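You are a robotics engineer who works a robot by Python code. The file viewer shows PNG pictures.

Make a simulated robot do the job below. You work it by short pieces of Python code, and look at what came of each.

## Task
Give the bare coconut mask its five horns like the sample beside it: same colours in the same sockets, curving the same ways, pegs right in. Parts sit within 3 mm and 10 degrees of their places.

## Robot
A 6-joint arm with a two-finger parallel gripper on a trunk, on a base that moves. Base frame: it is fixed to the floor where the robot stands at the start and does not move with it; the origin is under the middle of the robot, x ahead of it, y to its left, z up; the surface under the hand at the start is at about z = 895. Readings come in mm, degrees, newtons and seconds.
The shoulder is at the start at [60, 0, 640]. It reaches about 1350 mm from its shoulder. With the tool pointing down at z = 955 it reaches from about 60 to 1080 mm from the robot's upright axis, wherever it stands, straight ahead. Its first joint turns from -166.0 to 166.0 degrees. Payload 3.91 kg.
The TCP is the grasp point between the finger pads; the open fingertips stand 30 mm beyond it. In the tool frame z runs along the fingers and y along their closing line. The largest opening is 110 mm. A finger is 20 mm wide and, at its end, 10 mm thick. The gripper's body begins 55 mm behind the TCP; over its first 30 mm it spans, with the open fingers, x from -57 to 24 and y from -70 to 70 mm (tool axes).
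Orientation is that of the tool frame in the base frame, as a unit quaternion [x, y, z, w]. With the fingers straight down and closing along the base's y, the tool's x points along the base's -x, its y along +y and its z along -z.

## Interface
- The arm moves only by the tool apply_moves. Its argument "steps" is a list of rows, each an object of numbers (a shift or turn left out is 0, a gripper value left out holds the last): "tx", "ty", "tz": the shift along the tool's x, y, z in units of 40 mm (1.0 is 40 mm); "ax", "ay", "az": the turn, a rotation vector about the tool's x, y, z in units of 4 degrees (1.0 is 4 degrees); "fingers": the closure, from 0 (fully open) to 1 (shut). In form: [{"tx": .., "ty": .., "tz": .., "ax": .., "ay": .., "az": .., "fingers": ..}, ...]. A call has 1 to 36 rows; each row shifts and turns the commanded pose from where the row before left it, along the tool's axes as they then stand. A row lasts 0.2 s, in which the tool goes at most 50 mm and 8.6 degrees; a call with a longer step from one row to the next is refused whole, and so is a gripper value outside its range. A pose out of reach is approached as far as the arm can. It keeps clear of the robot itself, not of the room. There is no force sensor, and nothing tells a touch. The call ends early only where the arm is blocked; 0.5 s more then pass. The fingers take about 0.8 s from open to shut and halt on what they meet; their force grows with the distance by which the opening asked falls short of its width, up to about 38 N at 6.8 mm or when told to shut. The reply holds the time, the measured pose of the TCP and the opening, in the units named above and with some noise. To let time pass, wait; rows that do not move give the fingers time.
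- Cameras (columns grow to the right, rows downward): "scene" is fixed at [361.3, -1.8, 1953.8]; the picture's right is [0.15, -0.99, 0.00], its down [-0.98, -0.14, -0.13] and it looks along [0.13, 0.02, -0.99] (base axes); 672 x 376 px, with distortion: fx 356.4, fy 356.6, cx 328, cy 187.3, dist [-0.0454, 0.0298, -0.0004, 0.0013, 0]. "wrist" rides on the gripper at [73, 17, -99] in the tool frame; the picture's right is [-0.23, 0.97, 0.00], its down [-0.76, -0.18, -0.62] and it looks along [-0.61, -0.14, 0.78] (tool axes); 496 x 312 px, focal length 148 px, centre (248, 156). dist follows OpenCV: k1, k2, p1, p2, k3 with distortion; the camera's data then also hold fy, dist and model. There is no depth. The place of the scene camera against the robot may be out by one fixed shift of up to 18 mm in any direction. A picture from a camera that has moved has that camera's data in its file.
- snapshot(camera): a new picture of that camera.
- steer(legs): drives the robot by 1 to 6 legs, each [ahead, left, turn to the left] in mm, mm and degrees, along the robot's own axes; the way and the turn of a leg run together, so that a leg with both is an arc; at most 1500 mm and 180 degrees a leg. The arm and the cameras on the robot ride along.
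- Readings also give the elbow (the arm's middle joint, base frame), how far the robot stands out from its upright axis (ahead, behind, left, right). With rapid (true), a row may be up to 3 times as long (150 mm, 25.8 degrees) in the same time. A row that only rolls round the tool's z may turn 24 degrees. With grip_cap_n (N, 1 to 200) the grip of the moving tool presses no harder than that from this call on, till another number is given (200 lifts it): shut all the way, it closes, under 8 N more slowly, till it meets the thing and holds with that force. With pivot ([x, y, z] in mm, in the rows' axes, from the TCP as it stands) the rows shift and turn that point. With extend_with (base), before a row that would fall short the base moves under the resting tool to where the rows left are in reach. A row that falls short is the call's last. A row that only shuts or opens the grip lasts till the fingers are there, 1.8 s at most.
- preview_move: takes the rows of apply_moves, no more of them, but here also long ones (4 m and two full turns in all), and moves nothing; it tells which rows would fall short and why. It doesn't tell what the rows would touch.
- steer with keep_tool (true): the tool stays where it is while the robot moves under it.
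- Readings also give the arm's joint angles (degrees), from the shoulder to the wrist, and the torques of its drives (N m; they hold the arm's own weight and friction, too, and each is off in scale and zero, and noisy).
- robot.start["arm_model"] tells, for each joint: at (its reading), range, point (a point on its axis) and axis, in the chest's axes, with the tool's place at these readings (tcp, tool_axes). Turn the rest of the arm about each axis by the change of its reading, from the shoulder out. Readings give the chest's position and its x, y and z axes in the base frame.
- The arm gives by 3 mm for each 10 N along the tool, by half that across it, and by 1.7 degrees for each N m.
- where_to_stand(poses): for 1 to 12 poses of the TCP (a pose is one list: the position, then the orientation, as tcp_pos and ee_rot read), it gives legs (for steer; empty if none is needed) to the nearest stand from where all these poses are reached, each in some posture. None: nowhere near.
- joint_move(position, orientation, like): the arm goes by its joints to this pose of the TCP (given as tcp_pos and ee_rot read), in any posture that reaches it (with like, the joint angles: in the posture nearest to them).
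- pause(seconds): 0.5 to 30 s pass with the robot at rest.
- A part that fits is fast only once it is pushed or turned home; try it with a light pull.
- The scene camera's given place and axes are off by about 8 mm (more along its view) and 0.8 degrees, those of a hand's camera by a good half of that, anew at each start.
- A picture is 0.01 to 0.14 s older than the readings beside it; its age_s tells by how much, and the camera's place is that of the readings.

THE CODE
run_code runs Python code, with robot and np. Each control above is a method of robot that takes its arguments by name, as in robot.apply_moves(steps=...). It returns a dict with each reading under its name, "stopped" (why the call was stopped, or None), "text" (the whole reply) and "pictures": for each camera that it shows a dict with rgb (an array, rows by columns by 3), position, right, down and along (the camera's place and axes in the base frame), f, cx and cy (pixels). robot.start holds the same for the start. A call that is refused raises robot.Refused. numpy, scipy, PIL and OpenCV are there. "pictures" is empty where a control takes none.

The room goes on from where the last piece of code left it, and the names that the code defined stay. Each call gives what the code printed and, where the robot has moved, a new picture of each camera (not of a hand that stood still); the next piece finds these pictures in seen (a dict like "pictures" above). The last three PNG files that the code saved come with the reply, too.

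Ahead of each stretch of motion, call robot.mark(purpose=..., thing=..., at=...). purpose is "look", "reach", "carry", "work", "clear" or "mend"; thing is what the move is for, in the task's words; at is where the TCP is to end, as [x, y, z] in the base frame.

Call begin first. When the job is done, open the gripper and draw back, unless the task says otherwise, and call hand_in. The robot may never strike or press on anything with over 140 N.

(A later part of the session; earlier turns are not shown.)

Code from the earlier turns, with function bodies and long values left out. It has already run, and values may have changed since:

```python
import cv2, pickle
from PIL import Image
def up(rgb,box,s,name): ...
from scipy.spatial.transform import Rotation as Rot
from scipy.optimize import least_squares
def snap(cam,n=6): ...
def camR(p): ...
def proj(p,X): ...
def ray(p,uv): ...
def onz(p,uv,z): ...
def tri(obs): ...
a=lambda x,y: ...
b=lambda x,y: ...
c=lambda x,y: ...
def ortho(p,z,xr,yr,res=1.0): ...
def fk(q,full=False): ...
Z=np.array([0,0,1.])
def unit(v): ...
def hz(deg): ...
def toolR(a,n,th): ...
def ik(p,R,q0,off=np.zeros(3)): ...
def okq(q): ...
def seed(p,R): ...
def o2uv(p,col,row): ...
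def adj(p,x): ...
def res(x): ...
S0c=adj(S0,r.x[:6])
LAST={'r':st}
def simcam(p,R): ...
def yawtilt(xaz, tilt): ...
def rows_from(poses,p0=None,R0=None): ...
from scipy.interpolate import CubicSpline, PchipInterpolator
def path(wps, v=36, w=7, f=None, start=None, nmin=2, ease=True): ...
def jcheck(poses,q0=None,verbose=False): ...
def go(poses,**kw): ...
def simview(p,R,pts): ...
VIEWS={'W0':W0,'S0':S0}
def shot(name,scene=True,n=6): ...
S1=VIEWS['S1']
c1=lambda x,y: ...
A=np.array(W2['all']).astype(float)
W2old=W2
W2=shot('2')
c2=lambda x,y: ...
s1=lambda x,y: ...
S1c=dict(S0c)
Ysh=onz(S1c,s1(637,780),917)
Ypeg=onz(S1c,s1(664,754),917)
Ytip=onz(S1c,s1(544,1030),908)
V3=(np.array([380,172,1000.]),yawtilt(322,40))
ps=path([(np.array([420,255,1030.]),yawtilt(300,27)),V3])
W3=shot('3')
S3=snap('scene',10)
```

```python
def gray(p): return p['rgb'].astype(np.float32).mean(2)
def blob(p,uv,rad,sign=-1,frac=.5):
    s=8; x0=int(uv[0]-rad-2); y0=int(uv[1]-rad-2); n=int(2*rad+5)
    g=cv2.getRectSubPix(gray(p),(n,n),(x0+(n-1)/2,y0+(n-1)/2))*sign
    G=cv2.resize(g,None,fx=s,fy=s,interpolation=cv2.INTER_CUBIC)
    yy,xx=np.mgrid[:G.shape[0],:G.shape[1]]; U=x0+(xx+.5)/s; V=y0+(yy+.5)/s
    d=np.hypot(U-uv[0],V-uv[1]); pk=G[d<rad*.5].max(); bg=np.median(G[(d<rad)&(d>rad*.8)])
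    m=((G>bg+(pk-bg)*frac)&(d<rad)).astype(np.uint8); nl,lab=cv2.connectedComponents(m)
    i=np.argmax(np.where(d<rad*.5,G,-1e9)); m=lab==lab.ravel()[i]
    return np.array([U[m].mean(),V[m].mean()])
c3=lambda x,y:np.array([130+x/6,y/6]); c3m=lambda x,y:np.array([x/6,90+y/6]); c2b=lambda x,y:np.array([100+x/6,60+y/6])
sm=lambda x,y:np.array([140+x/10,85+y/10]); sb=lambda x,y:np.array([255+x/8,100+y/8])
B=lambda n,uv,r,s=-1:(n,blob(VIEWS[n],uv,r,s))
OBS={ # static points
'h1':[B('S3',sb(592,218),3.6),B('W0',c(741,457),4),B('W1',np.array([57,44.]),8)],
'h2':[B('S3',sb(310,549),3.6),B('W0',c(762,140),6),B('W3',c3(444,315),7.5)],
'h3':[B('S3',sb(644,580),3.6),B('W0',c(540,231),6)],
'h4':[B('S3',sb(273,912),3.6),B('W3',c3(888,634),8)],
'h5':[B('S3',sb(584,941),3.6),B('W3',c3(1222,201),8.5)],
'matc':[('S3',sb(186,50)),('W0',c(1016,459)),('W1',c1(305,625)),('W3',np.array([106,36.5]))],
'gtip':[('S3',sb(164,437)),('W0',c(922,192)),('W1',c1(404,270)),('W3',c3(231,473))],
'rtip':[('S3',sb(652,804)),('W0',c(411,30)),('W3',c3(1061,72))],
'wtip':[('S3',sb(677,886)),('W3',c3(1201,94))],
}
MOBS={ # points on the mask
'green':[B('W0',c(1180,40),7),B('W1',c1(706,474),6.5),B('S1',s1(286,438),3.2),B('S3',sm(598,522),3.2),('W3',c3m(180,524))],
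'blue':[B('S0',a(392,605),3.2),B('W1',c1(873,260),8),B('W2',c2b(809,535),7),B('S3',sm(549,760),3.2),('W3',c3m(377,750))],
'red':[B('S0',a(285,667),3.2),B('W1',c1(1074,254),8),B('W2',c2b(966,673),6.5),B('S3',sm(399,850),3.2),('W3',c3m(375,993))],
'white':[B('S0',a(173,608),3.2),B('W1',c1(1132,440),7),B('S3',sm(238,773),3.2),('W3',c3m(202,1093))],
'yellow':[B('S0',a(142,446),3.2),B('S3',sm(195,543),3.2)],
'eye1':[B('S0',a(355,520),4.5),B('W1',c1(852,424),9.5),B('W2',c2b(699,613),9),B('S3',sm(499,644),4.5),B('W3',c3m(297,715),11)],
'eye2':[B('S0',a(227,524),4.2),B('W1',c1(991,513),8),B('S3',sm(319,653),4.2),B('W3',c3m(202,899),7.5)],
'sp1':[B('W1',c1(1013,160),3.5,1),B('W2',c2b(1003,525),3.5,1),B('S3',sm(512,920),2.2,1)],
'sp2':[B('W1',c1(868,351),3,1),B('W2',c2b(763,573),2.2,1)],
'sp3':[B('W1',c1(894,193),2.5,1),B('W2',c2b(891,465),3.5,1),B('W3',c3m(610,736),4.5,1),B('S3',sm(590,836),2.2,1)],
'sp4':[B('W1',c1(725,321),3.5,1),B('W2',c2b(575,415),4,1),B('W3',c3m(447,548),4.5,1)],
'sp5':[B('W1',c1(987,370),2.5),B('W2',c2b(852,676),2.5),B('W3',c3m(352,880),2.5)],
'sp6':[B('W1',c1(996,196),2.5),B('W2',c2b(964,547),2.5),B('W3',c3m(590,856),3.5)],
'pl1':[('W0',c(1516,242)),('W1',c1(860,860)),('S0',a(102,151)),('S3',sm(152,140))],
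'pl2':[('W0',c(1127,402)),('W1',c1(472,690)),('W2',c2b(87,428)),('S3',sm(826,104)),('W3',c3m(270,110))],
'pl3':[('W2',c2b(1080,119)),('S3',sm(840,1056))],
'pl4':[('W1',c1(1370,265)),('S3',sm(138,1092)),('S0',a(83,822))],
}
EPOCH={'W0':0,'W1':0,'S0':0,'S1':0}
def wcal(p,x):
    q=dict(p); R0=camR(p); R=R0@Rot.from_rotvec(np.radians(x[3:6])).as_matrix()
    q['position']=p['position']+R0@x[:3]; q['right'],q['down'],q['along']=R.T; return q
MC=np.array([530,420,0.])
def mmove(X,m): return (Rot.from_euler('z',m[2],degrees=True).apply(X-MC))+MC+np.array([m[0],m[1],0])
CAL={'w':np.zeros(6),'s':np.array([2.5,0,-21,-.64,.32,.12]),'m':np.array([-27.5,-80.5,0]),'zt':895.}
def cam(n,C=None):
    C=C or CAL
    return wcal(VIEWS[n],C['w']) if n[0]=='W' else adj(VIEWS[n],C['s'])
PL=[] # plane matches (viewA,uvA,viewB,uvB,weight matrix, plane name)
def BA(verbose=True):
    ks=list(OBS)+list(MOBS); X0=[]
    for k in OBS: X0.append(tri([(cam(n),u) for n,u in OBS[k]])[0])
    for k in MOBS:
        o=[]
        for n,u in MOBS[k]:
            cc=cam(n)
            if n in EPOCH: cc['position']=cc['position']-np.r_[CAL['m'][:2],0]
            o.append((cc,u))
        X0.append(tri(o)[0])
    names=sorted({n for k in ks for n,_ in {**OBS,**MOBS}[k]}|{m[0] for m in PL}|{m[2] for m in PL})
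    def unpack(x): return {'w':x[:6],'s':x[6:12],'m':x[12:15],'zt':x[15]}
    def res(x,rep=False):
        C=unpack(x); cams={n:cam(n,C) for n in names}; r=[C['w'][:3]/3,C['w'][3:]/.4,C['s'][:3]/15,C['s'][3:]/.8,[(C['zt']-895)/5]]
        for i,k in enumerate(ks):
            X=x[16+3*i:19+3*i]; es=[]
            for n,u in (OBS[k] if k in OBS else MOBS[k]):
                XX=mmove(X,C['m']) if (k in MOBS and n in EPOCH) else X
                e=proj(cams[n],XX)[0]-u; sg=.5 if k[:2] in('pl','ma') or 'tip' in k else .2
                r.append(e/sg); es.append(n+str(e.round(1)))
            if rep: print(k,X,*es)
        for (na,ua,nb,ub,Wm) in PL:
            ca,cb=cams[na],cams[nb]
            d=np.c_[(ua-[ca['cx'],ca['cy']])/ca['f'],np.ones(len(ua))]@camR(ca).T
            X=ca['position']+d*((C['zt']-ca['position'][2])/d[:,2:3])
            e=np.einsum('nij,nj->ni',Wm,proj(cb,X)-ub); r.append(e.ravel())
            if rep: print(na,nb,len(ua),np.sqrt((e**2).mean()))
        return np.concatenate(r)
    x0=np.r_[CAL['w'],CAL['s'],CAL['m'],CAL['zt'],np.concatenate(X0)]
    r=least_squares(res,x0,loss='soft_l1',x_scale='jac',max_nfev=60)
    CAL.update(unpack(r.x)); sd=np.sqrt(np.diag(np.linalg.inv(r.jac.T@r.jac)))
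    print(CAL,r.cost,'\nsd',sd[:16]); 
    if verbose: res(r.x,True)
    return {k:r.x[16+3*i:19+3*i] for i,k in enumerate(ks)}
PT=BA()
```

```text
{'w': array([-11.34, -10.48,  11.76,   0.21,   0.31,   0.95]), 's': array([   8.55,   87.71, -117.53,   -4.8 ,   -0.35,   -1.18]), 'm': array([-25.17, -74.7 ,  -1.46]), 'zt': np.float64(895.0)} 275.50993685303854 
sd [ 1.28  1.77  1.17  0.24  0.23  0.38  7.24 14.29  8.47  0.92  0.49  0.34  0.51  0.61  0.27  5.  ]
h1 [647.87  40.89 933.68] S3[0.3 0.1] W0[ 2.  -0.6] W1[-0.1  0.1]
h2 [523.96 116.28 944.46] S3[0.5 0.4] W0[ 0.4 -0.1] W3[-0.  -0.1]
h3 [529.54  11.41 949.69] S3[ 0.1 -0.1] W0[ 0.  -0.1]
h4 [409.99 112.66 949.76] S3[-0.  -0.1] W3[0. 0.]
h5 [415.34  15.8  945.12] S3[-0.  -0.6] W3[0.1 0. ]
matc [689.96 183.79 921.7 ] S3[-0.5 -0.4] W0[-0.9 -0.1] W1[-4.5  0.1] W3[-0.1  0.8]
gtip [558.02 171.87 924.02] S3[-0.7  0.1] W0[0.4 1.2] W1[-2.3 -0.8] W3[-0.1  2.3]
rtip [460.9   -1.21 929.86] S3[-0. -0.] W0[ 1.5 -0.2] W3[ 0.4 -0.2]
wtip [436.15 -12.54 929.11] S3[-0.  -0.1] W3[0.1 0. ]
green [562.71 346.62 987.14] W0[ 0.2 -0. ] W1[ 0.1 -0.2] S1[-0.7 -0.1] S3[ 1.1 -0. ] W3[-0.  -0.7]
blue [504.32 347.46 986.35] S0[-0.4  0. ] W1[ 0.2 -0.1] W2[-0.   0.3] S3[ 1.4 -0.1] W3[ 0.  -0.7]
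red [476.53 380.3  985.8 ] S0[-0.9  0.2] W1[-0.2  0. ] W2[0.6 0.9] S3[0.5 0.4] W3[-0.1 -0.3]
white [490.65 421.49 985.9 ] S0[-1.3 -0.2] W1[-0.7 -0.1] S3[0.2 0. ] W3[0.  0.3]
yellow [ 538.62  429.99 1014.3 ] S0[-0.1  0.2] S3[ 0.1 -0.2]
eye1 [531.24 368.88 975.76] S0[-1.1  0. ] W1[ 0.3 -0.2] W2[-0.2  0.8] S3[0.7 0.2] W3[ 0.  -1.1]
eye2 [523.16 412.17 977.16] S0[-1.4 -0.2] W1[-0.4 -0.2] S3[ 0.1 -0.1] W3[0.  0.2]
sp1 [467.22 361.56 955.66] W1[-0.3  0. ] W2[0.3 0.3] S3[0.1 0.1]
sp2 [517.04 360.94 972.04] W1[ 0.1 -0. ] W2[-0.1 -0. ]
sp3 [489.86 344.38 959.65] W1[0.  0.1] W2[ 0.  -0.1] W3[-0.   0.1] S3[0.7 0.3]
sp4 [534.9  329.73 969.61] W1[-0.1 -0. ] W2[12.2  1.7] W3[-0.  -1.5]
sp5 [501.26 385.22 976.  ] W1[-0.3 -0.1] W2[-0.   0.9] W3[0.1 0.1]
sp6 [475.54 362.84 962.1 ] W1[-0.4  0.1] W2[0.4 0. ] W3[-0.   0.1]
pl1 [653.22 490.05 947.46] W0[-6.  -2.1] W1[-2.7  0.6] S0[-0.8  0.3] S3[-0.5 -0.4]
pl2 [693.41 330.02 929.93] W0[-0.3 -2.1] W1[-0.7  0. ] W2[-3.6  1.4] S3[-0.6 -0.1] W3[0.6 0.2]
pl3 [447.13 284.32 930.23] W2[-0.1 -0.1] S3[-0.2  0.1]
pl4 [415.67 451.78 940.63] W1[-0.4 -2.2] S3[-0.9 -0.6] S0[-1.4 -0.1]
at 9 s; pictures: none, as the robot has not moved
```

```python
MOBS['sp4']=[o for o in MOBS['sp4'] if o[0]!='W2']
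EPOCH={'W0':0,'S0':0,'W1':1,'S1':1,'W2':2,'S2':2}
s2=lambda x,y:np.array([140+x/7,80+y/7])
MOBS['pl1'].append(('S2',s2(130,143)));MOBS['pl2'].append(('S2',s2(603,121)));MOBS['pl3'].append(('S2',s2(606,784)))
MOBS['pl2'].append(('S1',s1(438,135)));MOBS['pl3'].append(('S1',s1(438,808)));MOBS['eye1'].append(B('S1',s1(215,520),4.5));MOBS['blue'].append(B('S1',s1(252,605),3.2))
CAL={'w':np.zeros(6),'s':np.array([2.5,0,-21,-.64,.32,.12]),'m':np.array([[-31,-90,0],[-31,-90,0],[-3,-9,0.]]),'zt':895.}
def BA(verbose=True):
    ks=list(OBS)+list(MOBS); X0=[]; ne=len(CAL['m']); N=13+3*ne
    for k in OBS: X0.append(tri([(cam(n),u) for n,u in OBS[k]])[0])
    for k in MOBS:
        o=[]
        for n,u in MOBS[k]:
            cc=cam(n)
            if n in EPOCH: cc['position']=cc['position']-np.r_[CAL['m'][EPOCH[n]][:2],0]
            o.append((cc,u))
        X0.append(tri(o)[0])
    names=sorted({n for k in ks for n,_ in {**OBS,**MOBS}[k]}|{m[0] for m in PL}|{m[2] for m in PL})
    def unpack(x): return {'w':x[:6],'s':x[6:12],'zt':x[12],'m':x[13:N].reshape(-1,3)}
    def res(x,rep=False):
        C=unpack(x); cams={n:cam(n,C) for n in names}; r=[C['w'][:3]/3,C['w'][3:]/.4,C['s'][:3]/15,C['s'][3:]/.8,[(C['zt']-895)/5]]
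        for i,k in enumerate(ks):
            X=x[N+3*i:N+3+3*i]; es=[]
            for n,u in (OBS[k] if k in OBS else MOBS[k]):
                XX=mmove(X,C['m'][EPOCH[n]]) if (k in MOBS and n in EPOCH) else X
                e=proj(cams[n],XX)[0]-u; sg=.6 if k[:2] in('pl','ma') or 'tip' in k else .2
                r.append(e/sg); es.append(n+str(e.round(1)))
            if rep: print(k,X,*es)
        for (na,ua,nb,ub,Wm) in PL:
            ca,cb=cams[na],cams[nb]
            d=np.c_[(ua-[ca['cx'],ca['cy']])/ca['f'],np.ones(len(ua))]@camR(ca).T
            X=ca['position']+d*((C['zt']-ca['position'][2])/d[:,2:3])
            e=np.einsum('nij,nj->ni',Wm,proj(cb,X)-ub); r.append(e.ravel())
            if rep: print(na,nb,len(ua),np.sqrt((e**2).mean()))
        return np.concatenate(r)
    x0=np.r_[CAL['w'],CAL['s'],CAL['zt'],CAL['m'].ravel(),np.concatenate(X0)]
    r=least_squares(res,x0,loss='soft_l1',x_scale='jac',max_nfev=60)
    CAL.update(unpack(r.x)); sd=np.sqrt(np.diag(np.linalg.inv(r.jac.T@r.jac)))
    print(CAL,r.cost,'\nsd',sd[:N]); 
    if verbose: res(r.x,True)
    return {k:r.x[N+3*i:N+3+3*i] for i,k in enumerate(ks)}
PT=BA()
```

```text
{'w': array([ 0.07,  0.48, -1.64, -0.19,  0.35, -0.16]), 's': array([  6.76,   2.78, -24.68,  -0.68,   0.36,   0.47]), 'm': array([[-27.61, -92.57,  -0.95],
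       [-27.63, -93.18,  -1.07],
       [ -3.13, -13.69,   0.07]]), 'zt': np.float64(895.0)} 30.89341541354949 
sd [0.89 1.32 1.62 0.17 0.15 0.23 6.17 5.96 7.43 0.33 0.36 0.24 5.   0.55 1.05 0.26 0.65 1.03 0.22 0.75 0.67 0.28]
h1 [662.52  32.69 930.08] S3[ 0.  -0.1] W0[0.3 0. ] W1[-0.  -0.1]
h2 [527.01 113.18 931.53] S3[-0.  0.] W0[0. 0.] W3[ 0. -0.]
h3 [534.81  -5.68 932.19] S3[-0.   0.1] W0[-0.  0.]
h4 [398.7  104.27 930.79] S3[-0. -0.] W3[0. 0.]
h5 [405.91  -4.52 931.58] S3[-0.  -0.1] W3[0. 0.]
matc [708.49 192.96 909.14] S3[-0.1  0.1] W0[-0.  0.] W1[-1.4  0.2] W3[-0.   0.5]
gtip [562.44 175.34 912.44] S3[-0.2  0.1] W0[-0.   0.5] W1[-0.3 -0.3] W3[-0.2  0.8]
rtip [458.58 -21.39 914.54] S3[ 0.3 -0.1] W0[-0.4 -0. ] W3[-0.4  0.1]
wtip [429.68 -34.01 915.65] S3[0.  0.3] W3[-0.1 -0.1]
green [565.58 376.97 980.63] W0[-0.  -0.1] W1[-0.2  0.1] S1[-0. -0.] S3[-0.1  0.2] W3[ 0. -0.]
blue [499.69 377.24 979.44] S0[-0.  -0.1] W1[-0.  -0.1] W2[0.1 0.1] S3[-0.  -0.2] W3[-0.  -0.2] S1[-0.1  0.2]
red [467.83 413.82 978.8 ] S0[-0.  0.] W1[ 0.1 -0.1] W2[-0.1  0.2] S3[-0.4  0.1] W3[-0.  -0.5]
white [482.89 460.55 979.35] S0[ 0.  -0.1] W1[0. 0.] S3[ 0.1 -0.1] W3[0. 0.]
yellow [543.19 485.77 979.9 ] S0[ 0.  -0.1] S3[-0.   0.1]
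eye1 [529.93 401.72 967.62] S0[-0.1 -0.1] W1[0.2 0.1] W2[0.3 0. ] S3[0.1 0.2] W3[-0.1 -0.9] S1[ 0.3 -0. ]
eye2 [519.85 450.53 969.39] S0[ 0.1 -0. ] W1[-0.1  0.1] S3[ 0.1 -0. ] W3[0.  0.2]
sp1 [457.2  393.38 941.67] W1[ 0. -0.] W2[ 0.  -0.1] S3[-0.2 -0.1]
sp2 [513.83 392.12 965.98] W1[ 0. -0.] W2[-0. -0.]
sp3 [483.54 373.6  948.56] W1[-0.   0.1] W2[-0.1 -0.1] W3[0.  0.3] S3[0.1 0. ]
sp4 [533.9  358.12 960.46] W1[ 0.2 -0. ] W3[-0.  -0.2]
sp5 [495.65 419.82 967.8 ] W1[-0. -0.] W2[-0.1  0.1] W3[0.  0.1]
sp6 [466.97 394.62 951.28] W1[-0.1  0. ] W2[-0.  -0.1] W3[0.  0.2]
pl1 [674.51 561.1  912.04] W0[-0.6 -0.4] W1[0.1 0.5] S0[-0.5 -0.1] S3[-0.2 -0.2] S2[0.5 0.1]
pl2 [713.75 360.51 916.07] W0[ 0.1 -0.2] W1[-0.3  0.2] W2[-0.4  0.8] S3[0.1 0.2] W3[0.2 0.5] S2[ 0.8 -0.1] S1[0.2 0.3]
pl3 [436.1  303.6  920.02] W2[0.  0.1] S3[-0.9 -0.3] S2[1.1 0.1] S1[0.1 0.2]
pl4 [394.71 503.25 912.89] W1[-0.  0.] S3[-0.3 -0.3] S0[0.3 0.4]
at 9 s; pictures: none, as the robot has not moved
```

```python
GRIP=np.zeros((312,496),np.uint8)
cv2.fillPoly(GRIP,[np.array([[0,312],[55,312],[100,240],[128,195],[138,192],[183,131],[195,131],[204,150],[190,186],[322,166],[301,128],[301,104],[318,104],[345,120],[378,156],[400,165],[415,210],[496,290],[496,312]])],1)
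def tablemask(n,xr,yr,res):
    p=cam(n); xs=np.arange(xr[1],xr[0],-res); ys=np.arange(yr[1],yr[0],-res); Xg,Yg=np.meshgrid(xs,ys,indexing='ij')
    P=np.c_[Xg.ravel(),Yg.ravel(),np.full(Xg.size,CAL['zt'])]; uv=proj(p,P); dep=((P-p['position'])@camR(p))[:,2]
    h,w=p['rgb'].shape[:2]; m=np.ones((h,w),np.uint8); m[:3]=0;m[-3:]=0;m[:,:3]=0;m[:,-3:]=0
    if n[0]=='W': m[GRIP>0]=0
    hsv=cv2.cvtColor(p['rgb'],cv2.COLOR_RGB2HSV); bad=((hsv[...,0]>32)|(hsv[...,0]<14)|(hsv[...,1]>170)|(hsv[...,2]>245)).astype(np.uint8)
    bad=cv2.dilate(cv2.morphologyEx(bad,cv2.MORPH_OPEN,np.ones((3,3))),np.ones((7,7))); m[bad>0]=0
    ok=(dep>1)&(uv[:,0]>0)&(uv[:,0]<w-1)&(uv[:,1]>0)&(uv[:,1]<h-1); ok[ok]=m[uv[ok,1].astype(int),uv[ok,0].astype(int)]>0
    ok&=~((P[:,1]<215+(P[:,0]-708)*-.07)&(P[:,0]<760))
    ok&=(P[:,0]>345-P[:,1]*.07)&(P[:,0]<915-P[:,1]*.07)&(P[:,1]<620)
    return ok.reshape(Xg.shape),Xg,Yg
def planematch(na,nb,res=1.0,hw=16):
    xr,yr=(300,930),(-200,700); out=[]
    ims=[];ms=[]
    for n in (na,nb):
        m,Xg,Yg=tablemask(n,xr,yr,res); ms.append(m); ims.append(np.log(ortho(cam(n),CAL['zt'],xr,yr,res).astype(np.float32).mean(2)+10))
    ca,cb=cam(na),cam(nb); M=ms[0]&ms[1]; UA=[];UB=[];WW=[]
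    for i in range(hw+4,M.shape[0]-hw-4,hw+4):
        for j in range(hw+4,M.shape[1]-hw-4,hw+4):
            if not M[i-hw:i+hw,j-hw:j+hw].all(): continue
            X=np.array([Xg[i,j],Yg[i,j],CAL['zt']]); Js=[]
            for cc in (ca,cb):
                u=proj(cc,np.array([X,X+[0,-res,0],X+[-res,0,0]])); Js.append(np.array([u[1]-u[0],u[2]-u[0]]).T)
            sc=[1/np.linalg.svd(J)[1].min() for J in Js]
            if max(sc)>5: continue
            pt=[]
            for k in (0,1):
                sg=np.sqrt(max(max(sc)**2-sc[k]**2,0)*.5+1.0); e=hw+16
                big=cv2.getRectSubPix(ims[k],(2*e+1,2*e+1),(j,i)); pt.append(cv2.GaussianBlur(big,(0,0),sg)-cv2.GaussianBlur(big,(0,0),7))
            e=hw+16; T=cv2.getRectSubPix(pt[0],(2*hw+1,)*2,(e,e)); T=(T-T.mean())/T.std(); d=np.zeros(2)
            for it in range(8):
                I=cv2.getRectSubPix(pt[1],(2*hw+1,)*2,(float(e+d[0]),float(e+d[1]))); I=(I-I.mean())/I.std()
                gy,gx=np.gradient((I+T)/2); G=np.c_[gx.ravel(),gy.ravel()]; Hh=G.T@G
                d=d+np.linalg.solve(Hh+np.eye(2)*np.trace(Hh)*.02,G.T@(T-I).ravel()); d=np.clip(d,-6,6)
            ncc=(T*I).mean()
            if ncc<.85 or np.abs(d).max()>5: continue
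            ev,V=np.linalg.eigh(Hh); ev=np.array([max(ev[0]-.04*ev[1],1e-4*ev[1]),ev[1]]); 
            Wo=(V*np.sqrt(ev/ev[1])).T/(0.15*max(sc))
            UA.append(proj(ca,X)[0]); UB.append(proj(cb,X+[-d[1]*res,-d[0]*res,0])[0]); WW.append(Wo@np.linalg.inv(Js[1]))
    return (na,np.array(UA),nb,np.array(UB),np.array(WW))
PAIRS=[('W0','W1'),('W0','W2'),('W1','W2'),('W0','W3'),('W1','W3'),('W2','W3'),('W0','S3'),('W1','S3'),('W2','S3'),('W3','S3')]
for it in range(2):
    PL=[m for m in (planematch(*p) for p in PAIRS) if len(m[1])>2]
    PT=BA(it==1)
```

```text
{'w': array([ 0.22, -5.26, -3.84, -0.32,  0.33, -1.19]), 's': array([-11.28,  19.57, -58.41,  -1.43,  -1.02,   1.09]), 'm': array([[-25.03, -88.39,  -0.94],
       [-23.92, -89.12,  -1.32],
       [  0.89, -11.94,  -0.  ]]), 'zt': np.float64(910.6234700224644)} 267.18611876527996 
sd [0.22 0.5  0.58 0.06 0.04 0.06 2.29 1.59 2.21 0.1  0.14 0.07 0.99 0.3  0.42 0.27 0.32 0.35 0.2  0.36 0.32 0.26]
{'w': array([ 0.35, -4.97, -2.3 , -0.28,  0.39, -1.16]), 's': array([ -3.82,  17.23, -53.  ,  -1.37,  -0.58,   1.2 ]), 'm': array([[-25.25, -89.06,  -0.99],
       [-24.41, -89.51,  -1.28],
       [  0.12, -11.94,  -0.  ]]), 'zt': np.float64(907.2729239506394)} 266.72666918428746 
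sd [0.23 0.47 0.48 0.05 0.03 0.05 2.11 1.6  2.24 0.1  0.13 0.06 0.91 0.28 0.41 0.25 0.29 0.34 0.2  0.34 0.32 0.25]
h1 [657.56  38.39 939.17] S3[-0.  -0.1] W0[0.8 0.2] W1[ 0.  -0.3]
h2 [524.47 113.6  940.23] S3[0.1 0.3] W0[-0.1  0.1] W3[-0.1  0.1]
h3 [533.71  -0.31 943.57] S3[-0.1  0.1] W0[-0.   0.1]
h4 [401.1  103.43 942.  ] S3[0.  0.1] W3[-0. -0.]
h5 [410.02  -0.78 941.26] S3[-0.  -0.2] W3[0.1 0. ]
matc [700.61 193.53 916.38] S3[-0.   0.3] W0[0.1 0.3] W1[-1.1 -0.1] W3[-0.1  0.6]
gtip [559.04 174.22 919.7 ] S3[-0.1  0.2] W0[0.1 1.2] W1[-0.3 -0.6] W3[-0.3  1.2]
rtip [460.16 -16.18 925.53] S3[0.1 0.1] W0[ 0.3 -0.1] W3[ 0.1 -0.1]
wtip [433.43 -29.13 925.47] S3[0.  0.3] W3[-0.1 -0.1]
green [558.2  369.04 985.85] W0[-0.2 -0. ] W1[-0.2  0.1] S1[-0.1 -0.3] S3[-0.   0.1] W3[0.  0.4]
blue [494.69 367.98 984.69] S0[-0.  -0.1] W1[-0.  -0.1] W2[0.1 0.2] S3[ 0.1 -0.2] W3[ 0.  -0.1] S1[-0.1 -0.1]
red [463.48 402.53 984.07] S0[-0. -0.] W1[ 0.  -0.2] W2[-0.1  0.3] S3[-0.4  0. ] W3[-0.  -0.6]
white [477.12 447.64 984.74] S0[-0.1 -0. ] W1[ 0.1 -0. ] S3[ 0. -0.] W3[-0.  -0.1]
yellow [534.76 472.3  986.32] S0[ 0.  -0.1] S3[-0.   0.1]
eye1 [523.47 392.04 973.3 ] S0[-0.2 -0. ] W1[0.2 0. ] W2[ 0.2 -0. ] S3[0.1 0.2] W3[-0.1 -0.8] S1[ 0.1 -0.3]
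eye2 [512.97 438.69 975.07] S0[-0.1  0. ] W1[-0.1  0. ] S3[0.1 0. ] W3[0.  0.1]
sp1 [453.93 382.52 948.58] W1[ 0. -0.] W2[-0.  -0.1] S3[-0.2 -0.1]
sp2 [508.17 382.58 971.59] W1[ 0. -0.] W2[-0. -0.]
sp3 [479.43 364.13 954.75] W1[0.  0.1] W2[-0.  -0.2] W3[-0.   0.2] S3[0.1 0.1]
sp4 [528.24 350.08 966.29] W1[ 0.1 -0. ] W3[-0.  -0.1]
sp5 [490.18 408.84 973.45] W1[-0.  -0.1] W2[-0.1  0.1] W3[0. 0.]
sp6 [463.09 384.09 957.39] W1[-0.   0.1] W2[ 0.  -0.1] W3[-0.  0.]
pl1 [660.79 547.4  919.25] W0[-0.6 -0.3] W1[-0.2  0.4] S0[-0.7  0.3] S3[-0.4  0.1] S2[ 0.3 -0.7]
pl2 [702.33 355.27 923.37] W0[ 0.3 -0.1] W1[-0.2 -0. ] W2[-0.3  0.4] S3[0.1 0.4] W3[0.1 0.4] S2[ 0.6 -0.8] S1[0.2 0.4]
pl3 [434.62 296.17 922.48] W2[0.  0.1] S3[-0.5  0.1] S2[ 1.1 -0.6] S1[0.  0.3]
pl4 [392.97 485.68 921.75] W1[-0.1 -0. ] S3[-0.4 -0.3] S0[0.2 0.4]
W0 W1 42 1.2082106471978795
W0 W2 25 0.9067801458034579
W0 W3 17 0.8676999970437579
W2 W3 47 0.850040300770875
W0 S3 109 0.821772876664675
W1 S3 58 0.9356442996781886
W2 S3 89 0.5762527624612584
W3 S3 61 0.5866504003443715
at 9 s; pictures: none, as the robot has not moved
```

```python
for i in range(3):
    r=robot.pause(seconds=0.5); w=robot.snapshot(camera='wrist')['pictures']['wrist']
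    R=Rot.from_quat(r['ee_rot']).as_matrix()
    print(r['tcp_pos'],r['ee_rot'],r['joint angles'],w['position'],np.degrees(Rot.from_matrix(camR(w)@camR(W3).T).as_rotvec()), r['chest position'])
print(W3['position'],W3['read']['tcp_pos'])
print(robot.preview_move(steps=[{'tx':0.0}])['text'])
S3b=snap('scene',4); print(np.abs(S3b['rgb'].astype(float)-S3['rgb'])[90:200,150:230].mean(),np.abs(S3b['rgb'].astype(float)-S3['rgb'])[130:240,380:460].mean())
```

```text
[379.2, 170.3, 1000.9] [0.888, -0.306, 0.324, 0.112] [-49.5, -25.9, 0.0, 124.4, -40.6, 81.9, -86.3] [ 363.2  162.1 1124.3] [ 0. -0.  0.] [60.5, 1.1, 639.6]
[379.2, 170.3, 1000.9] [0.889, -0.305, 0.324, 0.111] [-49.5, -25.9, 0.0, 124.4, -40.6, 81.9, -86.4] [ 363.2  162.1 1124.3] [-0.   -0.    0.01] [60.5, 1.1, 639.6]
[379.2, 170.3, 1000.9] [0.888, -0.306, 0.324, 0.112] [-49.5, -25.9, 0.0, 124.4, -40.6, 81.9, -86.4] [ 363.2  162.1 1124.3] [ 0.   -0.01  0.  ] [60.5, 1.1, 639.6]
[ 363.5  161.6 1124.2] [379.5, 169.8, 1000.8]
every row is in reach
0.36329545454545453 0.36496212121212124
at 10 s; pictures: scene, wrist
```

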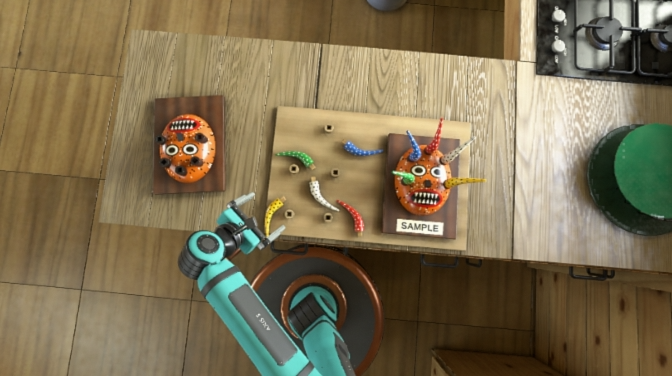

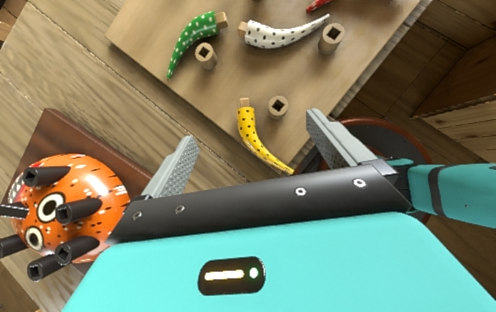

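```python
LAST['r']=r
W3b=shot('3b',scene=False)
for D in (OBS,MOBS):
    pass
CAL.update({'w':np.zeros(6),'s':np.array([6.76,2.78,-24.68,-.68,.36,.47]),'zt':895.,'m':np.array([[-27.6,-92.6,-1],[-27.6,-93,-1],[-3,-13.7,0.]]),'v':{}})
VS={'W0':(.6,.12),'W1':(.8,.25),'W2':(.6,.12),'W3':(.6,.12)}
def cam(n,C=None):
    C=C or CAL
    if n[0]=='W': return wcal(VIEWS[n],C['w']+C['v'].get(n,np.zeros(6)))
    return adj(VIEWS[n],C['s'])
from scipy.sparse import lil_matrix
EXTRA=[]
def BA(verbose=True,zsd=2):
    ks=list(OBS)+list(MOBS); X0=[]; ne=len(CAL['m']); N0=13+3*ne
    for k in OBS: X0.append(tri([(cam(n),u) for n,u in OBS[k]])[0])
    for k in MOBS:
        o=[]
        for n,u in MOBS[k]:
            cc=cam(n)
            if n in EPOCH: cc['position']=cc['position']-np.r_[CAL['m'][EPOCH[n]][:2],0]
            o.append((cc,u))
        X0.append(tri(o)[0])
    names=sorted({n for k in ks for n,_ in {**OBS,**MOBS}[k]}|{m[0] for m in PL}|{m[2] for m in PL}); wn=[n for n in names if n[0]=='W']; N=N0+6*len(wn)
    def unpack(x): return {'w':x[:6],'s':x[6:12],'zt':x[12],'m':x[13:N0].reshape(-1,3),'v':{n:x[N0+6*i:N0+6*i+6] for i,n in enumerate(wn)}}
    def res(x,rep=False):
        C=unpack(x); cams={n:cam(n,C) for n in names}; r=[C['w'][:3]/2.6,C['w'][3:]/.3,C['s'][:3]/12,C['s'][3:]/.6,[(C['zt']-895)/zsd]]
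        for n in wn: sp,sr=VS.get(n,(.5,.1)); r+=[C['v'][n][:3]/sp,C['v'][n][3:]/sr]
        P={k:x[N+3*i:N+3+3*i] for i,k in enumerate(ks)}
        for fn in EXTRA: r.append(np.atleast_1d(fn(C,P)))
        npri=sum(len(np.atleast_1d(z)) for z in r); r0=np.concatenate(r); r=[]
        for i,k in enumerate(ks):
            X=P[k]; es=[]
            for n,u in (OBS[k] if k in OBS else MOBS[k]):
                XX=mmove(X,C['m'][EPOCH[n]]) if (k in MOBS and n in EPOCH) else X
                e=proj(cams[n],XX)[0]-u; sg=.6 if k[:2] in('pl','ma') or 'tip' in k else .2
                r.append(e/sg); es.append(n+str(e.round(1)))
            if rep: print(k,X,*es)
        for (na,ua,nb,ub,Wm) in PL:
            ca,cb=cams[na],cams[nb]
            d=np.c_[(ua-[ca['cx'],ca['cy']])/ca['f'],np.ones(len(ua))]@camR(ca).T
            X=ca['position']+d*((C['zt']-ca['position'][2])/d[:,2:3])
            e=np.einsum('nij,nj->ni',Wm,proj(cb,X)-ub); r.append(e.ravel())
            if rep: print(na,nb,len(ua),np.sqrt((e**2).mean()).round(2))
        r=np.concatenate(r); r=np.sign(r)*np.sqrt(2*(np.sqrt(1+r*r)-1))
        return np.r_[r0,r]
    x0=np.r_[CAL['w'],CAL['s'],CAL['zt'],CAL['m'].ravel(),np.concatenate([CAL['v'].get(n,np.zeros(6)) for n in wn]),np.concatenate(X0)]
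    r=least_squares(res,x0,x_scale='jac',max_nfev=15,diff_step=None)
    CAL.update(unpack(r.x)); sd=np.sqrt(np.diag(np.linalg.inv(r.jac.T@r.jac)))
    print(CAL,r.cost,'\nsd',sd[:13]); 
    if verbose: res(r.x,True)
    return {k:r.x[N+3*i:N+3+3*i] for i,k in enumerate(ks)}
for it in range(2):
    PL=[m for m in (planematch(*p) for p in PAIRS) if len(m[1])>2]
    PT=BA(it==1)
```

```text
cam in tool(read) [ 73.71  16.39 -99.24] cam in tool(cmd) [ 74.43  18.14 -99.81] rot vs read [ 0.05 -0.01 -0.  ] vs cmd [0.   0.1  0.01]
{'w': array([-0.03,  0.37,  0.44, -0.26,  0.23, -0.02]), 's': array([  5.21,   1.14, -23.13,  -0.64,   0.29,   0.28]), 'm': array([[-28.24, -93.08,  -1.03],
       [-28.27, -93.34,  -1.17],
       [ -3.48, -11.66,  -0.05]]), 'zt': np.float64(895.1376262019254), 'v': {'W0': array([ 0.01, -0.46,  0.01, -0.03, -0.03, -0.07]), 'W1': array([-0.47,  0.17, -0.88,  0.07, -0.08,  0.11]), 'W2': array([-0.18,  0.95,  0.17, -0.02, -0.04, -0.01]), 'W3': array([ 0.44, -0.56,  0.35, -0.01,  0.12,  0.05])}} 98.32585433705081 
sd [0.62 1.03 1.37 0.1  0.11 0.19 2.87 2.42 4.62 0.14 0.16 0.2  1.62]
{'w': array([-0.15,  0.12,  0.57, -0.29,  0.18,  0.04]), 's': array([  3.45,   1.82, -24.96,  -0.64,   0.18,   0.18]), 'm': array([[-28.31, -92.82,  -1.03],
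       [-28.31, -93.14,  -1.19],
       [ -3.54, -11.73,  -0.02]]), 'zt': np.float64(895.7071072742793), 'v': {'W0': array([ 0.05, -0.51, -0.09, -0.05, -0.02, -0.06]), 'W1': array([-0.48,  0.07, -0.95,  0.03, -0.09,  0.11]), 'W2': array([-0.34,  1.09,  0.1 ,  0.05, -0.02, -0.04]), 'W3': array([ 0.56, -0.61,  0.56, -0.06,  0.09,  0.09])}} 123.3441725754109 
sd [0.61 0.97 1.35 0.08 0.1  0.18 2.68 2.31 4.52 0.14 0.15 0.19 1.59]
h1 [662.82  30.77 928.43] S3[0. 0.] W0[ 0.  -0.1] W1[-0.  0.]
h2 [527.87 112.2  927.71] S3[0.1 0.1] W0[ 0.2 -0. ] W3[ 0.  -0.1]
h3 [535.22  -6.96 929.5 ] S3[ 0. -0.] W0[ 0. -0.]
h4 [398.98 104.06 927.56] S3[0. 0.] W3[-0. -0.]
h5 [405.74  -5.08 927.71] S3[-0.  -0.1] W3[0. 0.]
matc [710.9  191.49 904.99] S3[0.  0.2] W0[0. 0.] W1[-0.8  0.2] W3[-0.   0.4]
gtip [563.63 174.22 909.09] S3[-0.1  0.2] W0[-0.1  0.4] W1[-0.2 -0.2] W3[-0.2  0.5]
rtip [458.48 -22.63 910.28] S3[ 0.4 -0. ] W0[-0.  -0.2] W3[-0.2 -0. ]
wtip [429.46 -34.81 911.47] S3[0.  0.3] W3[-0.1 -0.1]
green [567.93 376.73 977.81] W0[ 0. -0.] W1[-0.2  0.1] S1[0. 0.] S3[-0.   0.1] W3[0. 0.]
blue [501.71 377.31 976.73] S0[ 0. -0.] W1[-0. -0.] W2[0.2 0.1] S3[ 0.  -0.2] W3[-0.  -0.2] S1[-0.1  0.2]
red [469.83 414.18 976.28] S0[-0.   0.1] W1[ 0.  -0.1] W2[-0.1  0.2] S3[-0.4  0.1] W3[-0.  -0.4]
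white [485.23 461.03 976.95] S0[ 0.  -0.1] W1[-0. -0.] S3[ 0.  -0.1] W3[0.  0.1]
yellow [546.01 486.54 976.48] S0[ 0.  -0.1] S3[-0.   0.1]
eye1 [532.24 401.89 964.85] S0[-0.1 -0. ] W1[0.2 0.1] W2[ 0.3 -0. ] S3[0.1 0.1] W3[-0.1 -0.9] S1[ 0.2 -0. ]
eye2 [522.34 450.89 966.83] S0[ 0.1 -0. ] W1[-0.1  0. ] S3[ 0.1 -0. ] W3[0.  0.2]
sp1 [459.11 393.69 938.91] W1[-0. -0.] W2[ 0.  -0.1] S3[-0.2 -0. ]
sp2 [515.98 392.17 963.5 ] W1[ 0.1 -0. ] W2[-0. -0.]
sp3 [485.48 373.71 945.79] W1[-0.   0.1] W2[-0.  -0.1] W3[-0.   0.2] S3[0.1 0.1]
sp4 [536.01 357.92 957.56] W1[ 0.2 -0. ] W3[-0.  -0.2]
sp5 [497.85 420.13 965.18] W1[-0.1 -0.1] W2[-0.1  0. ] W3[0.  0.1]
sp6 [468.91 394.89 948.6 ] W1[-0.1  0. ] W2[-0.  -0.1] W3[0.  0.2]
pl1 [677.72 560.15 910.53] W0[-0.4 -0.2] W1[0.  0.4] S0[-0.2  0. ] S3[-0.1 -0.1] S2[0.1 0.1]
pl2 [717.1  359.67 912.71] W0[0. 0.] W1[-0.1  0.1] W2[-0.1  0.5] S3[0.2 0.1] W3[0.  0.2] S2[ 0.3 -0.1] S1[0.4 0.3]
pl3 [437.78 303.41 916.93] W2[-0.  0.] S3[-0.7 -0.3] S2[0.5 0.1] S1[0.1 0.2]
pl4 [397.2  504.   910.81] W1[-0. -0.] S3[-0.3 -0.3] S0[0.2 0.4]
W0 W1 44 0.27
W0 W2 31 0.64
W1 W2 5 0.27
W0 W3 18 0.81
W2 W3 57 0.37
W0 S3 116 0.58
W1 S3 67 0.54
W2 S3 96 0.41
W3 S3 67 0.47
at 10 s; pictures: none, as the robot has not moved
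```

```python
VIEWS['W3']['rgb']=W3['rgb']
o1=ortho(cam('W3'),917,(310,460),(80,200),.125)
Image.fromarray(o1).save('a.png')
# sockets seen from W1, in the mask's old place
cw=cam('W1'); tiles=[]
for k in ['green','blue','red','white']:
    X=mmove(PT[k],CAL['m'][1]); t=ortho(cw,X[2],(X[0]-20,X[0]+20),(X[1]-20,X[1]+20),.1)[:400,:400]; tiles.append(np.clip(255*(t/255.)**.6*1.2,0,255).astype(np.uint8))
t2=[]
for k,n in [('h2','W3'),('h4','W3'),('h5','W3'),('h2','W0')]:
    X=PT[k]; t2.append(ortho(cam(n),X[2],(X[0]-20,X[0]+20),(X[1]-20,X[1]+20),.1)[:400,:400])
Image.fromarray(np.vstack([np.hstack(tiles),np.hstack(t2)])).save('b.png')
tc=simcam(np.zeros(3),np.eye(3))
print(proj(tc,np.array([[10,55,30],[-10,55,30],[10,-55,30],[-10,-55,30],[10,65,30],[10,-65,30]])))
up(W3['rgb'],(130,90,400,210),6,'c.png')
```

```text
[[304.85 112.49]
 [304.76 131.6 ]
 [192.48 136.58]
 [200.84 152.03]
 [316.38 110.02]
 [183.41 138.52]]
at 10 s; pictures: a.png, b.png, c.png
```

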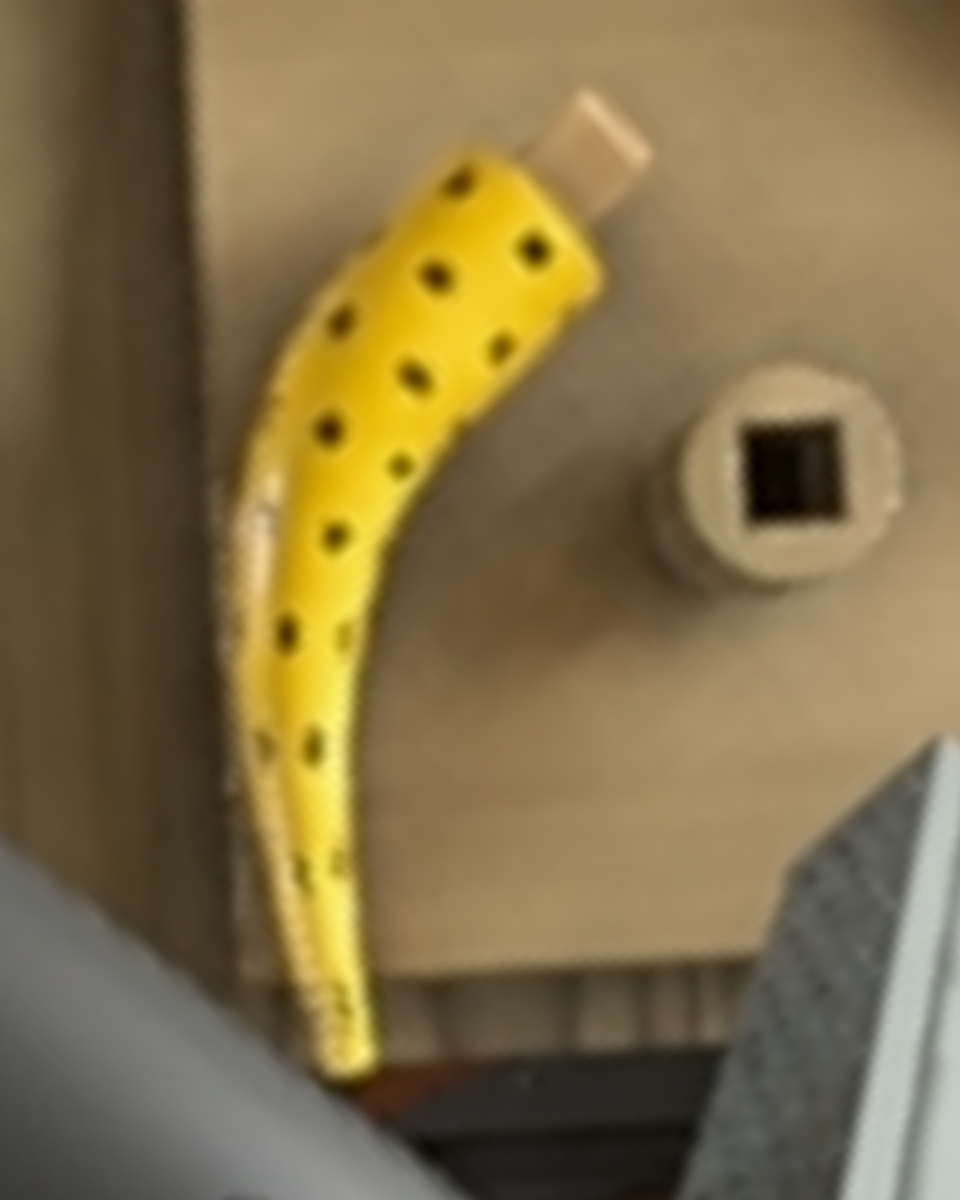

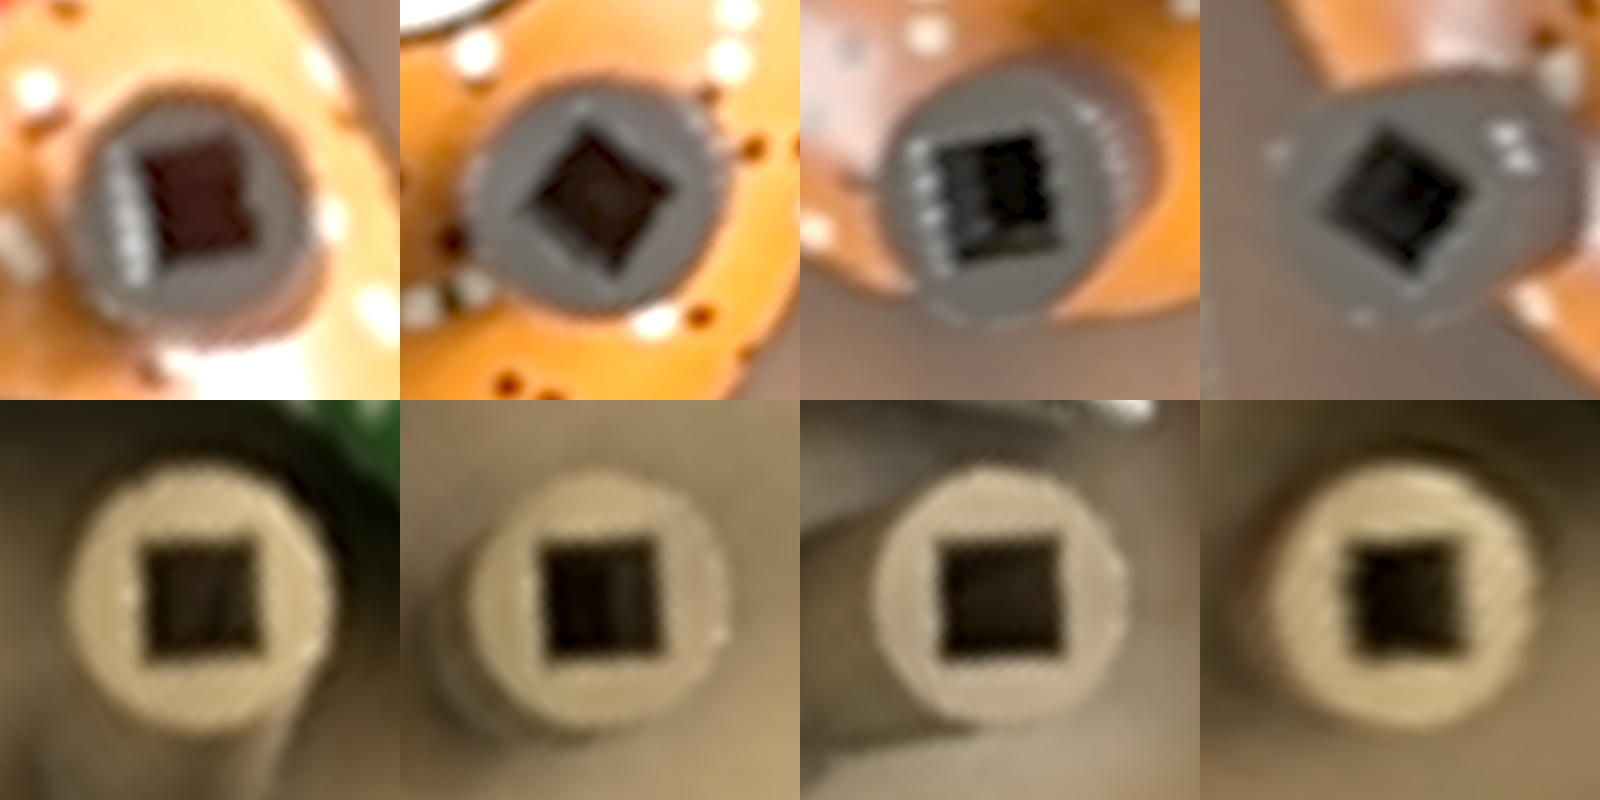

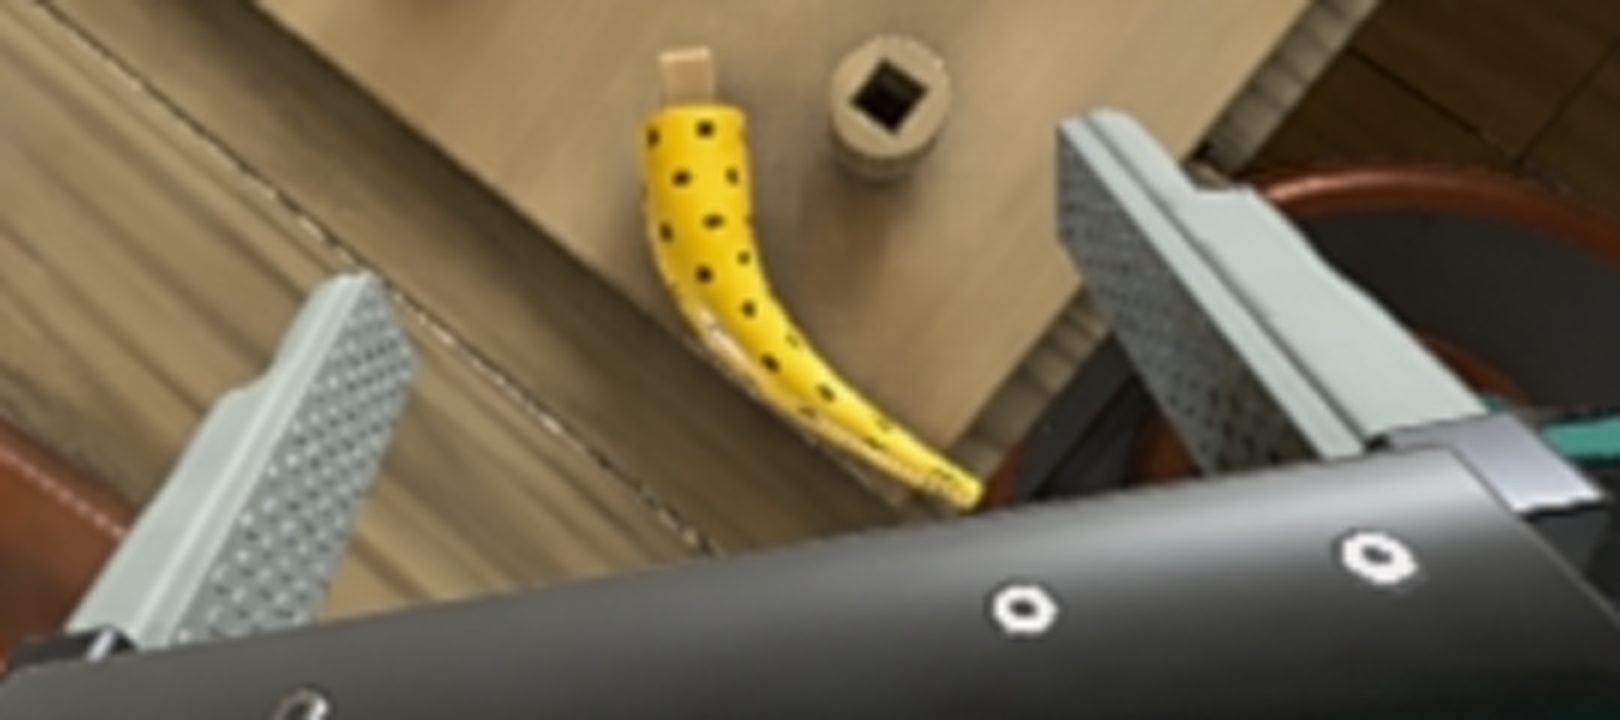

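```python
from scipy.ndimage import map_coordinates, gaussian_filter
SH={'L':125.,'ang':np.array([0,0,8,25,42,50,55,58.]),'rad':np.array([12.6,12.4,12,10.8,9,7,5,3.]),'pw':5.6,'pl':14.}
KN=np.array([0,.1,.2,.3,.45,.6,.8,1.])
def hcurve(sh,ss):
    u=np.linspace(0,1,201); an=np.radians(PchipInterpolator(KN,sh['ang'])(u)); ds=sh['L']/200
    mid=(an[1:]+an[:-1])/2; cx=np.r_[0,np.cumsum(np.sin(mid))*ds]; cz=np.r_[0,np.cumsum(np.cos(mid))*ds]
    rf=PchipInterpolator(KN,sh['rad']); A=np.interp(ss,u,an)
    C=np.c_[np.interp(ss,u,cx),0*ss,np.interp(ss,u,cz)]; T=np.c_[np.sin(A),0*A,np.cos(A)]
    return C,T,rf(ss),rf(ss,1)/sh['L']
SS=np.linspace(.02,.97,40)
def horn_feats(sh,p,R,cm):
    # returns 3D edge points, outward normals (3D), kind
    e=R.T@(cm['position']-p); C,T,r,dr=hcurve(sh,SS); V=e-C
    vt=(V*T).sum(1); Vp=V-vt[:,None]*T; dp=np.linalg.norm(Vp,axis=1); U=Vp/dp[:,None]; Wv=np.cross(T,U)
    ca=np.clip((r+dr*vt)/dp,-1,1); sa=np.sqrt(1-ca*ca); P=[];N=[];K=[]
    for sg in (1,-1):
        D=U*ca[:,None]+sg*Wv*sa[:,None]; P.append(C+r[:,None]*D); N.append(np.gradient(P[-1],axis=0)); K+=['sil']*len(SS)
    th=np.linspace(0,2*np.pi,28,endpoint=False); r0=sh['rad'][0]
    P.append(np.c_[r0*np.cos(th),r0*np.sin(th),0*th]); N.append(np.c_[-np.sin(th),np.cos(th),0*th]); K+=['rim']*len(th)
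    w,l=sh['pw'],sh['pl']; t=np.array([.3,.5,.7,.85])
    cs=[(1,1),(-1,1),(-1,-1),(1,-1)]
    for i,(sx,sy) in enumerate(cs):
        P.append(np.c_[0*t+sx*w,0*t+sy*w,-l*t]); N.append(np.tile([0,0,1.],(len(t),1))); K+=['pl%d'%i]*len(t)
        A_=np.array([sx*w,sy*w,-l]); B_=np.array([cs[(i+1)%4][0]*w,cs[(i+1)%4][1]*w,-l]); tt=np.array([.22,.4,.6,.78])
        P.append(A_+np.outer(tt,B_-A_)); N.append(np.tile(unit(B_-A_),(4,1))); K+=['pe%d'%i]*4
    C1,T1,r1,_=hcurve(sh,np.array([1.])); d=unit(np.cross(T1[0],e-C1[0])); u_=unit(np.cross(d,T1[0]))
    if (e-C1[0])@T1[0]>0: u_=-u_
    P.append(C1+u_*r1[0]*.7); N.append(d[None]); K.append('tip')
    P=np.concatenate(P);N=np.concatenate(N); N/=np.linalg.norm(N,axis=1)[:,None]
    return P@R.T+p,N@R.T,np.array(K),P,e
def horn_vis(sh,P,K,e):
    v=np.ones(len(P),bool); w,l=sh['pw'],sh['pl']; r0=sh['rad'][0]
    fn=[np.array(x,float) for x in ([0,1,0],[-1,0,0],[0,-1,0],[1,0,0])]
    fv=[(e@n-w)>0 for n in fn]; ev=e[2]<-l
    for i in range(len(P)):
        k=K[i]; X=P[i]
        if k=='rim':
            side=(e[:2]-X[:2])@X[:2]/np.linalg.norm(e-X)/r0
            v[i]=side>0.25 if e[2]>0 else (side>.25 or abs(X[0])>w+3 and side<-.25)
        elif k[:2]=='pl': j=int(k[2]); v[i]=fv[j]!=fv[j-1]
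        elif k[:2]=='pe': j=int(k[2]); v[i]=fv[j]!=ev
        if k[0]=='p' and v[i] and e[2]>0:
            q=X+(e-X)*(0-X[2])/(e[2]-X[2]); v[i]=np.hypot(q[0],q[1])>r0+2.5
    return v
def edge_img(p):
    if '_lab' not in p: p['_lab']=p['rgb'].astype(np.float32)
    return p['_lab']
def find_edges(cm,img,P,T,rng,wcol=None,pol=None):
    u=proj(cm,P); d=proj(cm,P+T*.5)-u; d/=np.linalg.norm(d,axis=1)[:,None]+1e-9; n=np.c_[-d[:,1],d[:,0]]
    ts=np.arange(-rng-.5,rng+.51,.125); prof=0
    for o in (-.7,0,.7):
        q=u[:,None,:]+ts[None,:,None]*n[:,None,:]+o*d[:,None,:]-.5
        prof=prof+np.stack([map_coordinates(img[...,c],[q[...,1],q[...,0]],order=3,mode='nearest',prefilter=False) for c in range(img.shape[2])],-1)/3
    g=np.linalg.norm(prof[:,8:]-prof[:,:-8],axis=2); tt=ts[4:-4]
    gw=g*np.exp(-.5*(tt/(rng*1.0))**2); i=gw.argmax(1)
    out=np.zeros(len(P)); st_=np.zeros(len(P))
    for j in range(len(P)):
        k=i[j]
        while 0<k<len(tt)-1 and max(g[j,k-1],g[j,k+1])>g[j,k]: k+=1 if g[j,k+1]>g[j,k-1] else -1
        if k==0 or k==len(tt)-1: continue
        den=g[j,k-1]-2*g[j,k]+g[j,k+1]; out[j]=tt[k]+(.125*.5*(g[j,k-1]-g[j,k+1])/den if den<0 else 0); st_[j]=g[j,k]
    h,w=img.shape[:2]; ins=(u[:,0]>2)&(u[:,0]<w-2)&(u[:,1]>2)&(u[:,1]<h-2)&(((P-cm['position'])@camR(cm))[:,2]>5)
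    st_[~ins]=0
    return u+n*out[:,None],n,st_
def chroma(p):
    f=p['rgb'].astype(np.float32); m=f.mean(2,keepdims=True); return np.concatenate([(f-m)*1.0,m*.7],2)
def posev(x): return x[:3],Rot.from_rotvec(x[3:6]).as_matrix()
def lying(p,az):
    A=hz(az); return np.r_[p,Rot.from_matrix(np.array([np.cross(Z,A),Z,A]).T).as_rotvec()]
def shv(sh): return np.r_[sh['L'],sh['ang'][1:],sh['rad'],sh['pw'],sh['pl']]
def vsh(v): return {'L':v[0],'ang':np.r_[0,v[1:8]],'rad':v[8:16],'pw':v[16],'pl':v[17]}
def lowest(sh,p,R):
    C,T,r,_=hcurve(sh,np.linspace(0,1,30)); C=C@R.T+p; T=T@R.T; return C[:,2]-r*np.sqrt(1-T[:,2]**2)
def draw(cm,rgb,items,box,s):
    x0,y0,x1,y1=[int(v) for v in box]; x0=max(x0,0);y0=max(y0,0); im=cv2.resize(np.ascontiguousarray(rgb[y0:y1,x0:x1]),None,fx=s,fy=s,interpolation=cv2.INTER_CUBIC)
    for U,col in items:
        for u in U: cv2.circle(im,(int((u[0]-x0)*s*16),int((u[1]-y0)*s*16)),24,col,-1,cv2.LINE_AA,4)
    return im
def tile(ims,cols=3):
    h=max(i.shape[0] for i in ims);w=max(i.shape[1] for i in ims); n=len(ims); rows=(n+cols-1)//cols; o=np.zeros((h*rows,w*min(cols,n),3),np.uint8)
    for k,i in enumerate(ims): o[(k//cols)*h:(k//cols)*h+i.shape[0],(k%cols)*w:(k%cols)*w+i.shape[1]]=i
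    return o
cs=cam('S3')
HI={'yellow':(sb(203,813),sb(235,785)),'white':(sb(471,650),sb(466,614)),'green':(sb(443,515),sb(474,549)),'blue':(sb(730,350),sb(703,322)),'red':(sb(835,1050),sb(841,1090))}
HP={}
for k,(u,v) in HI.items():
    P=onz(cs,u,917.5);Q=onz(cs,v,917.5); d=P-Q; HP[k]=lying(P,np.degrees(np.arctan2(d[1],d[0])))
HV={'yellow':['S1','W3'],'white':['S3','W3','W0'],'green':['S3','W3','W0'],'blue':['S3','W0'],'red':['S3']}
def showhorns(keys,name='a.png',HVv=None,size=520,cols=3):
    ims=[]
    for k in keys:
        for n in (HVv or HV)[k]:
            cm=cam(n); P,T,K,Pl,e=horn_feats(SH,*posev(HP[k]),cm); v=horn_vis(SH,Pl,K,e); u=proj(cm,P[v]); lo=u.min(0)-4; hi=u.max(0)+4; sz=(hi-lo).max()
            ims.append(draw(cm,cm['rgb'],[(u,(255,0,255))],(lo[0],lo[1],lo[0]+sz,lo[1]+sz),size/sz))
    Image.fromarray(tile(ims,cols)).save(name)
showhorns(list(HP),size=400,cols=4)
```

```text
at 10 s; pictures: a.png
```

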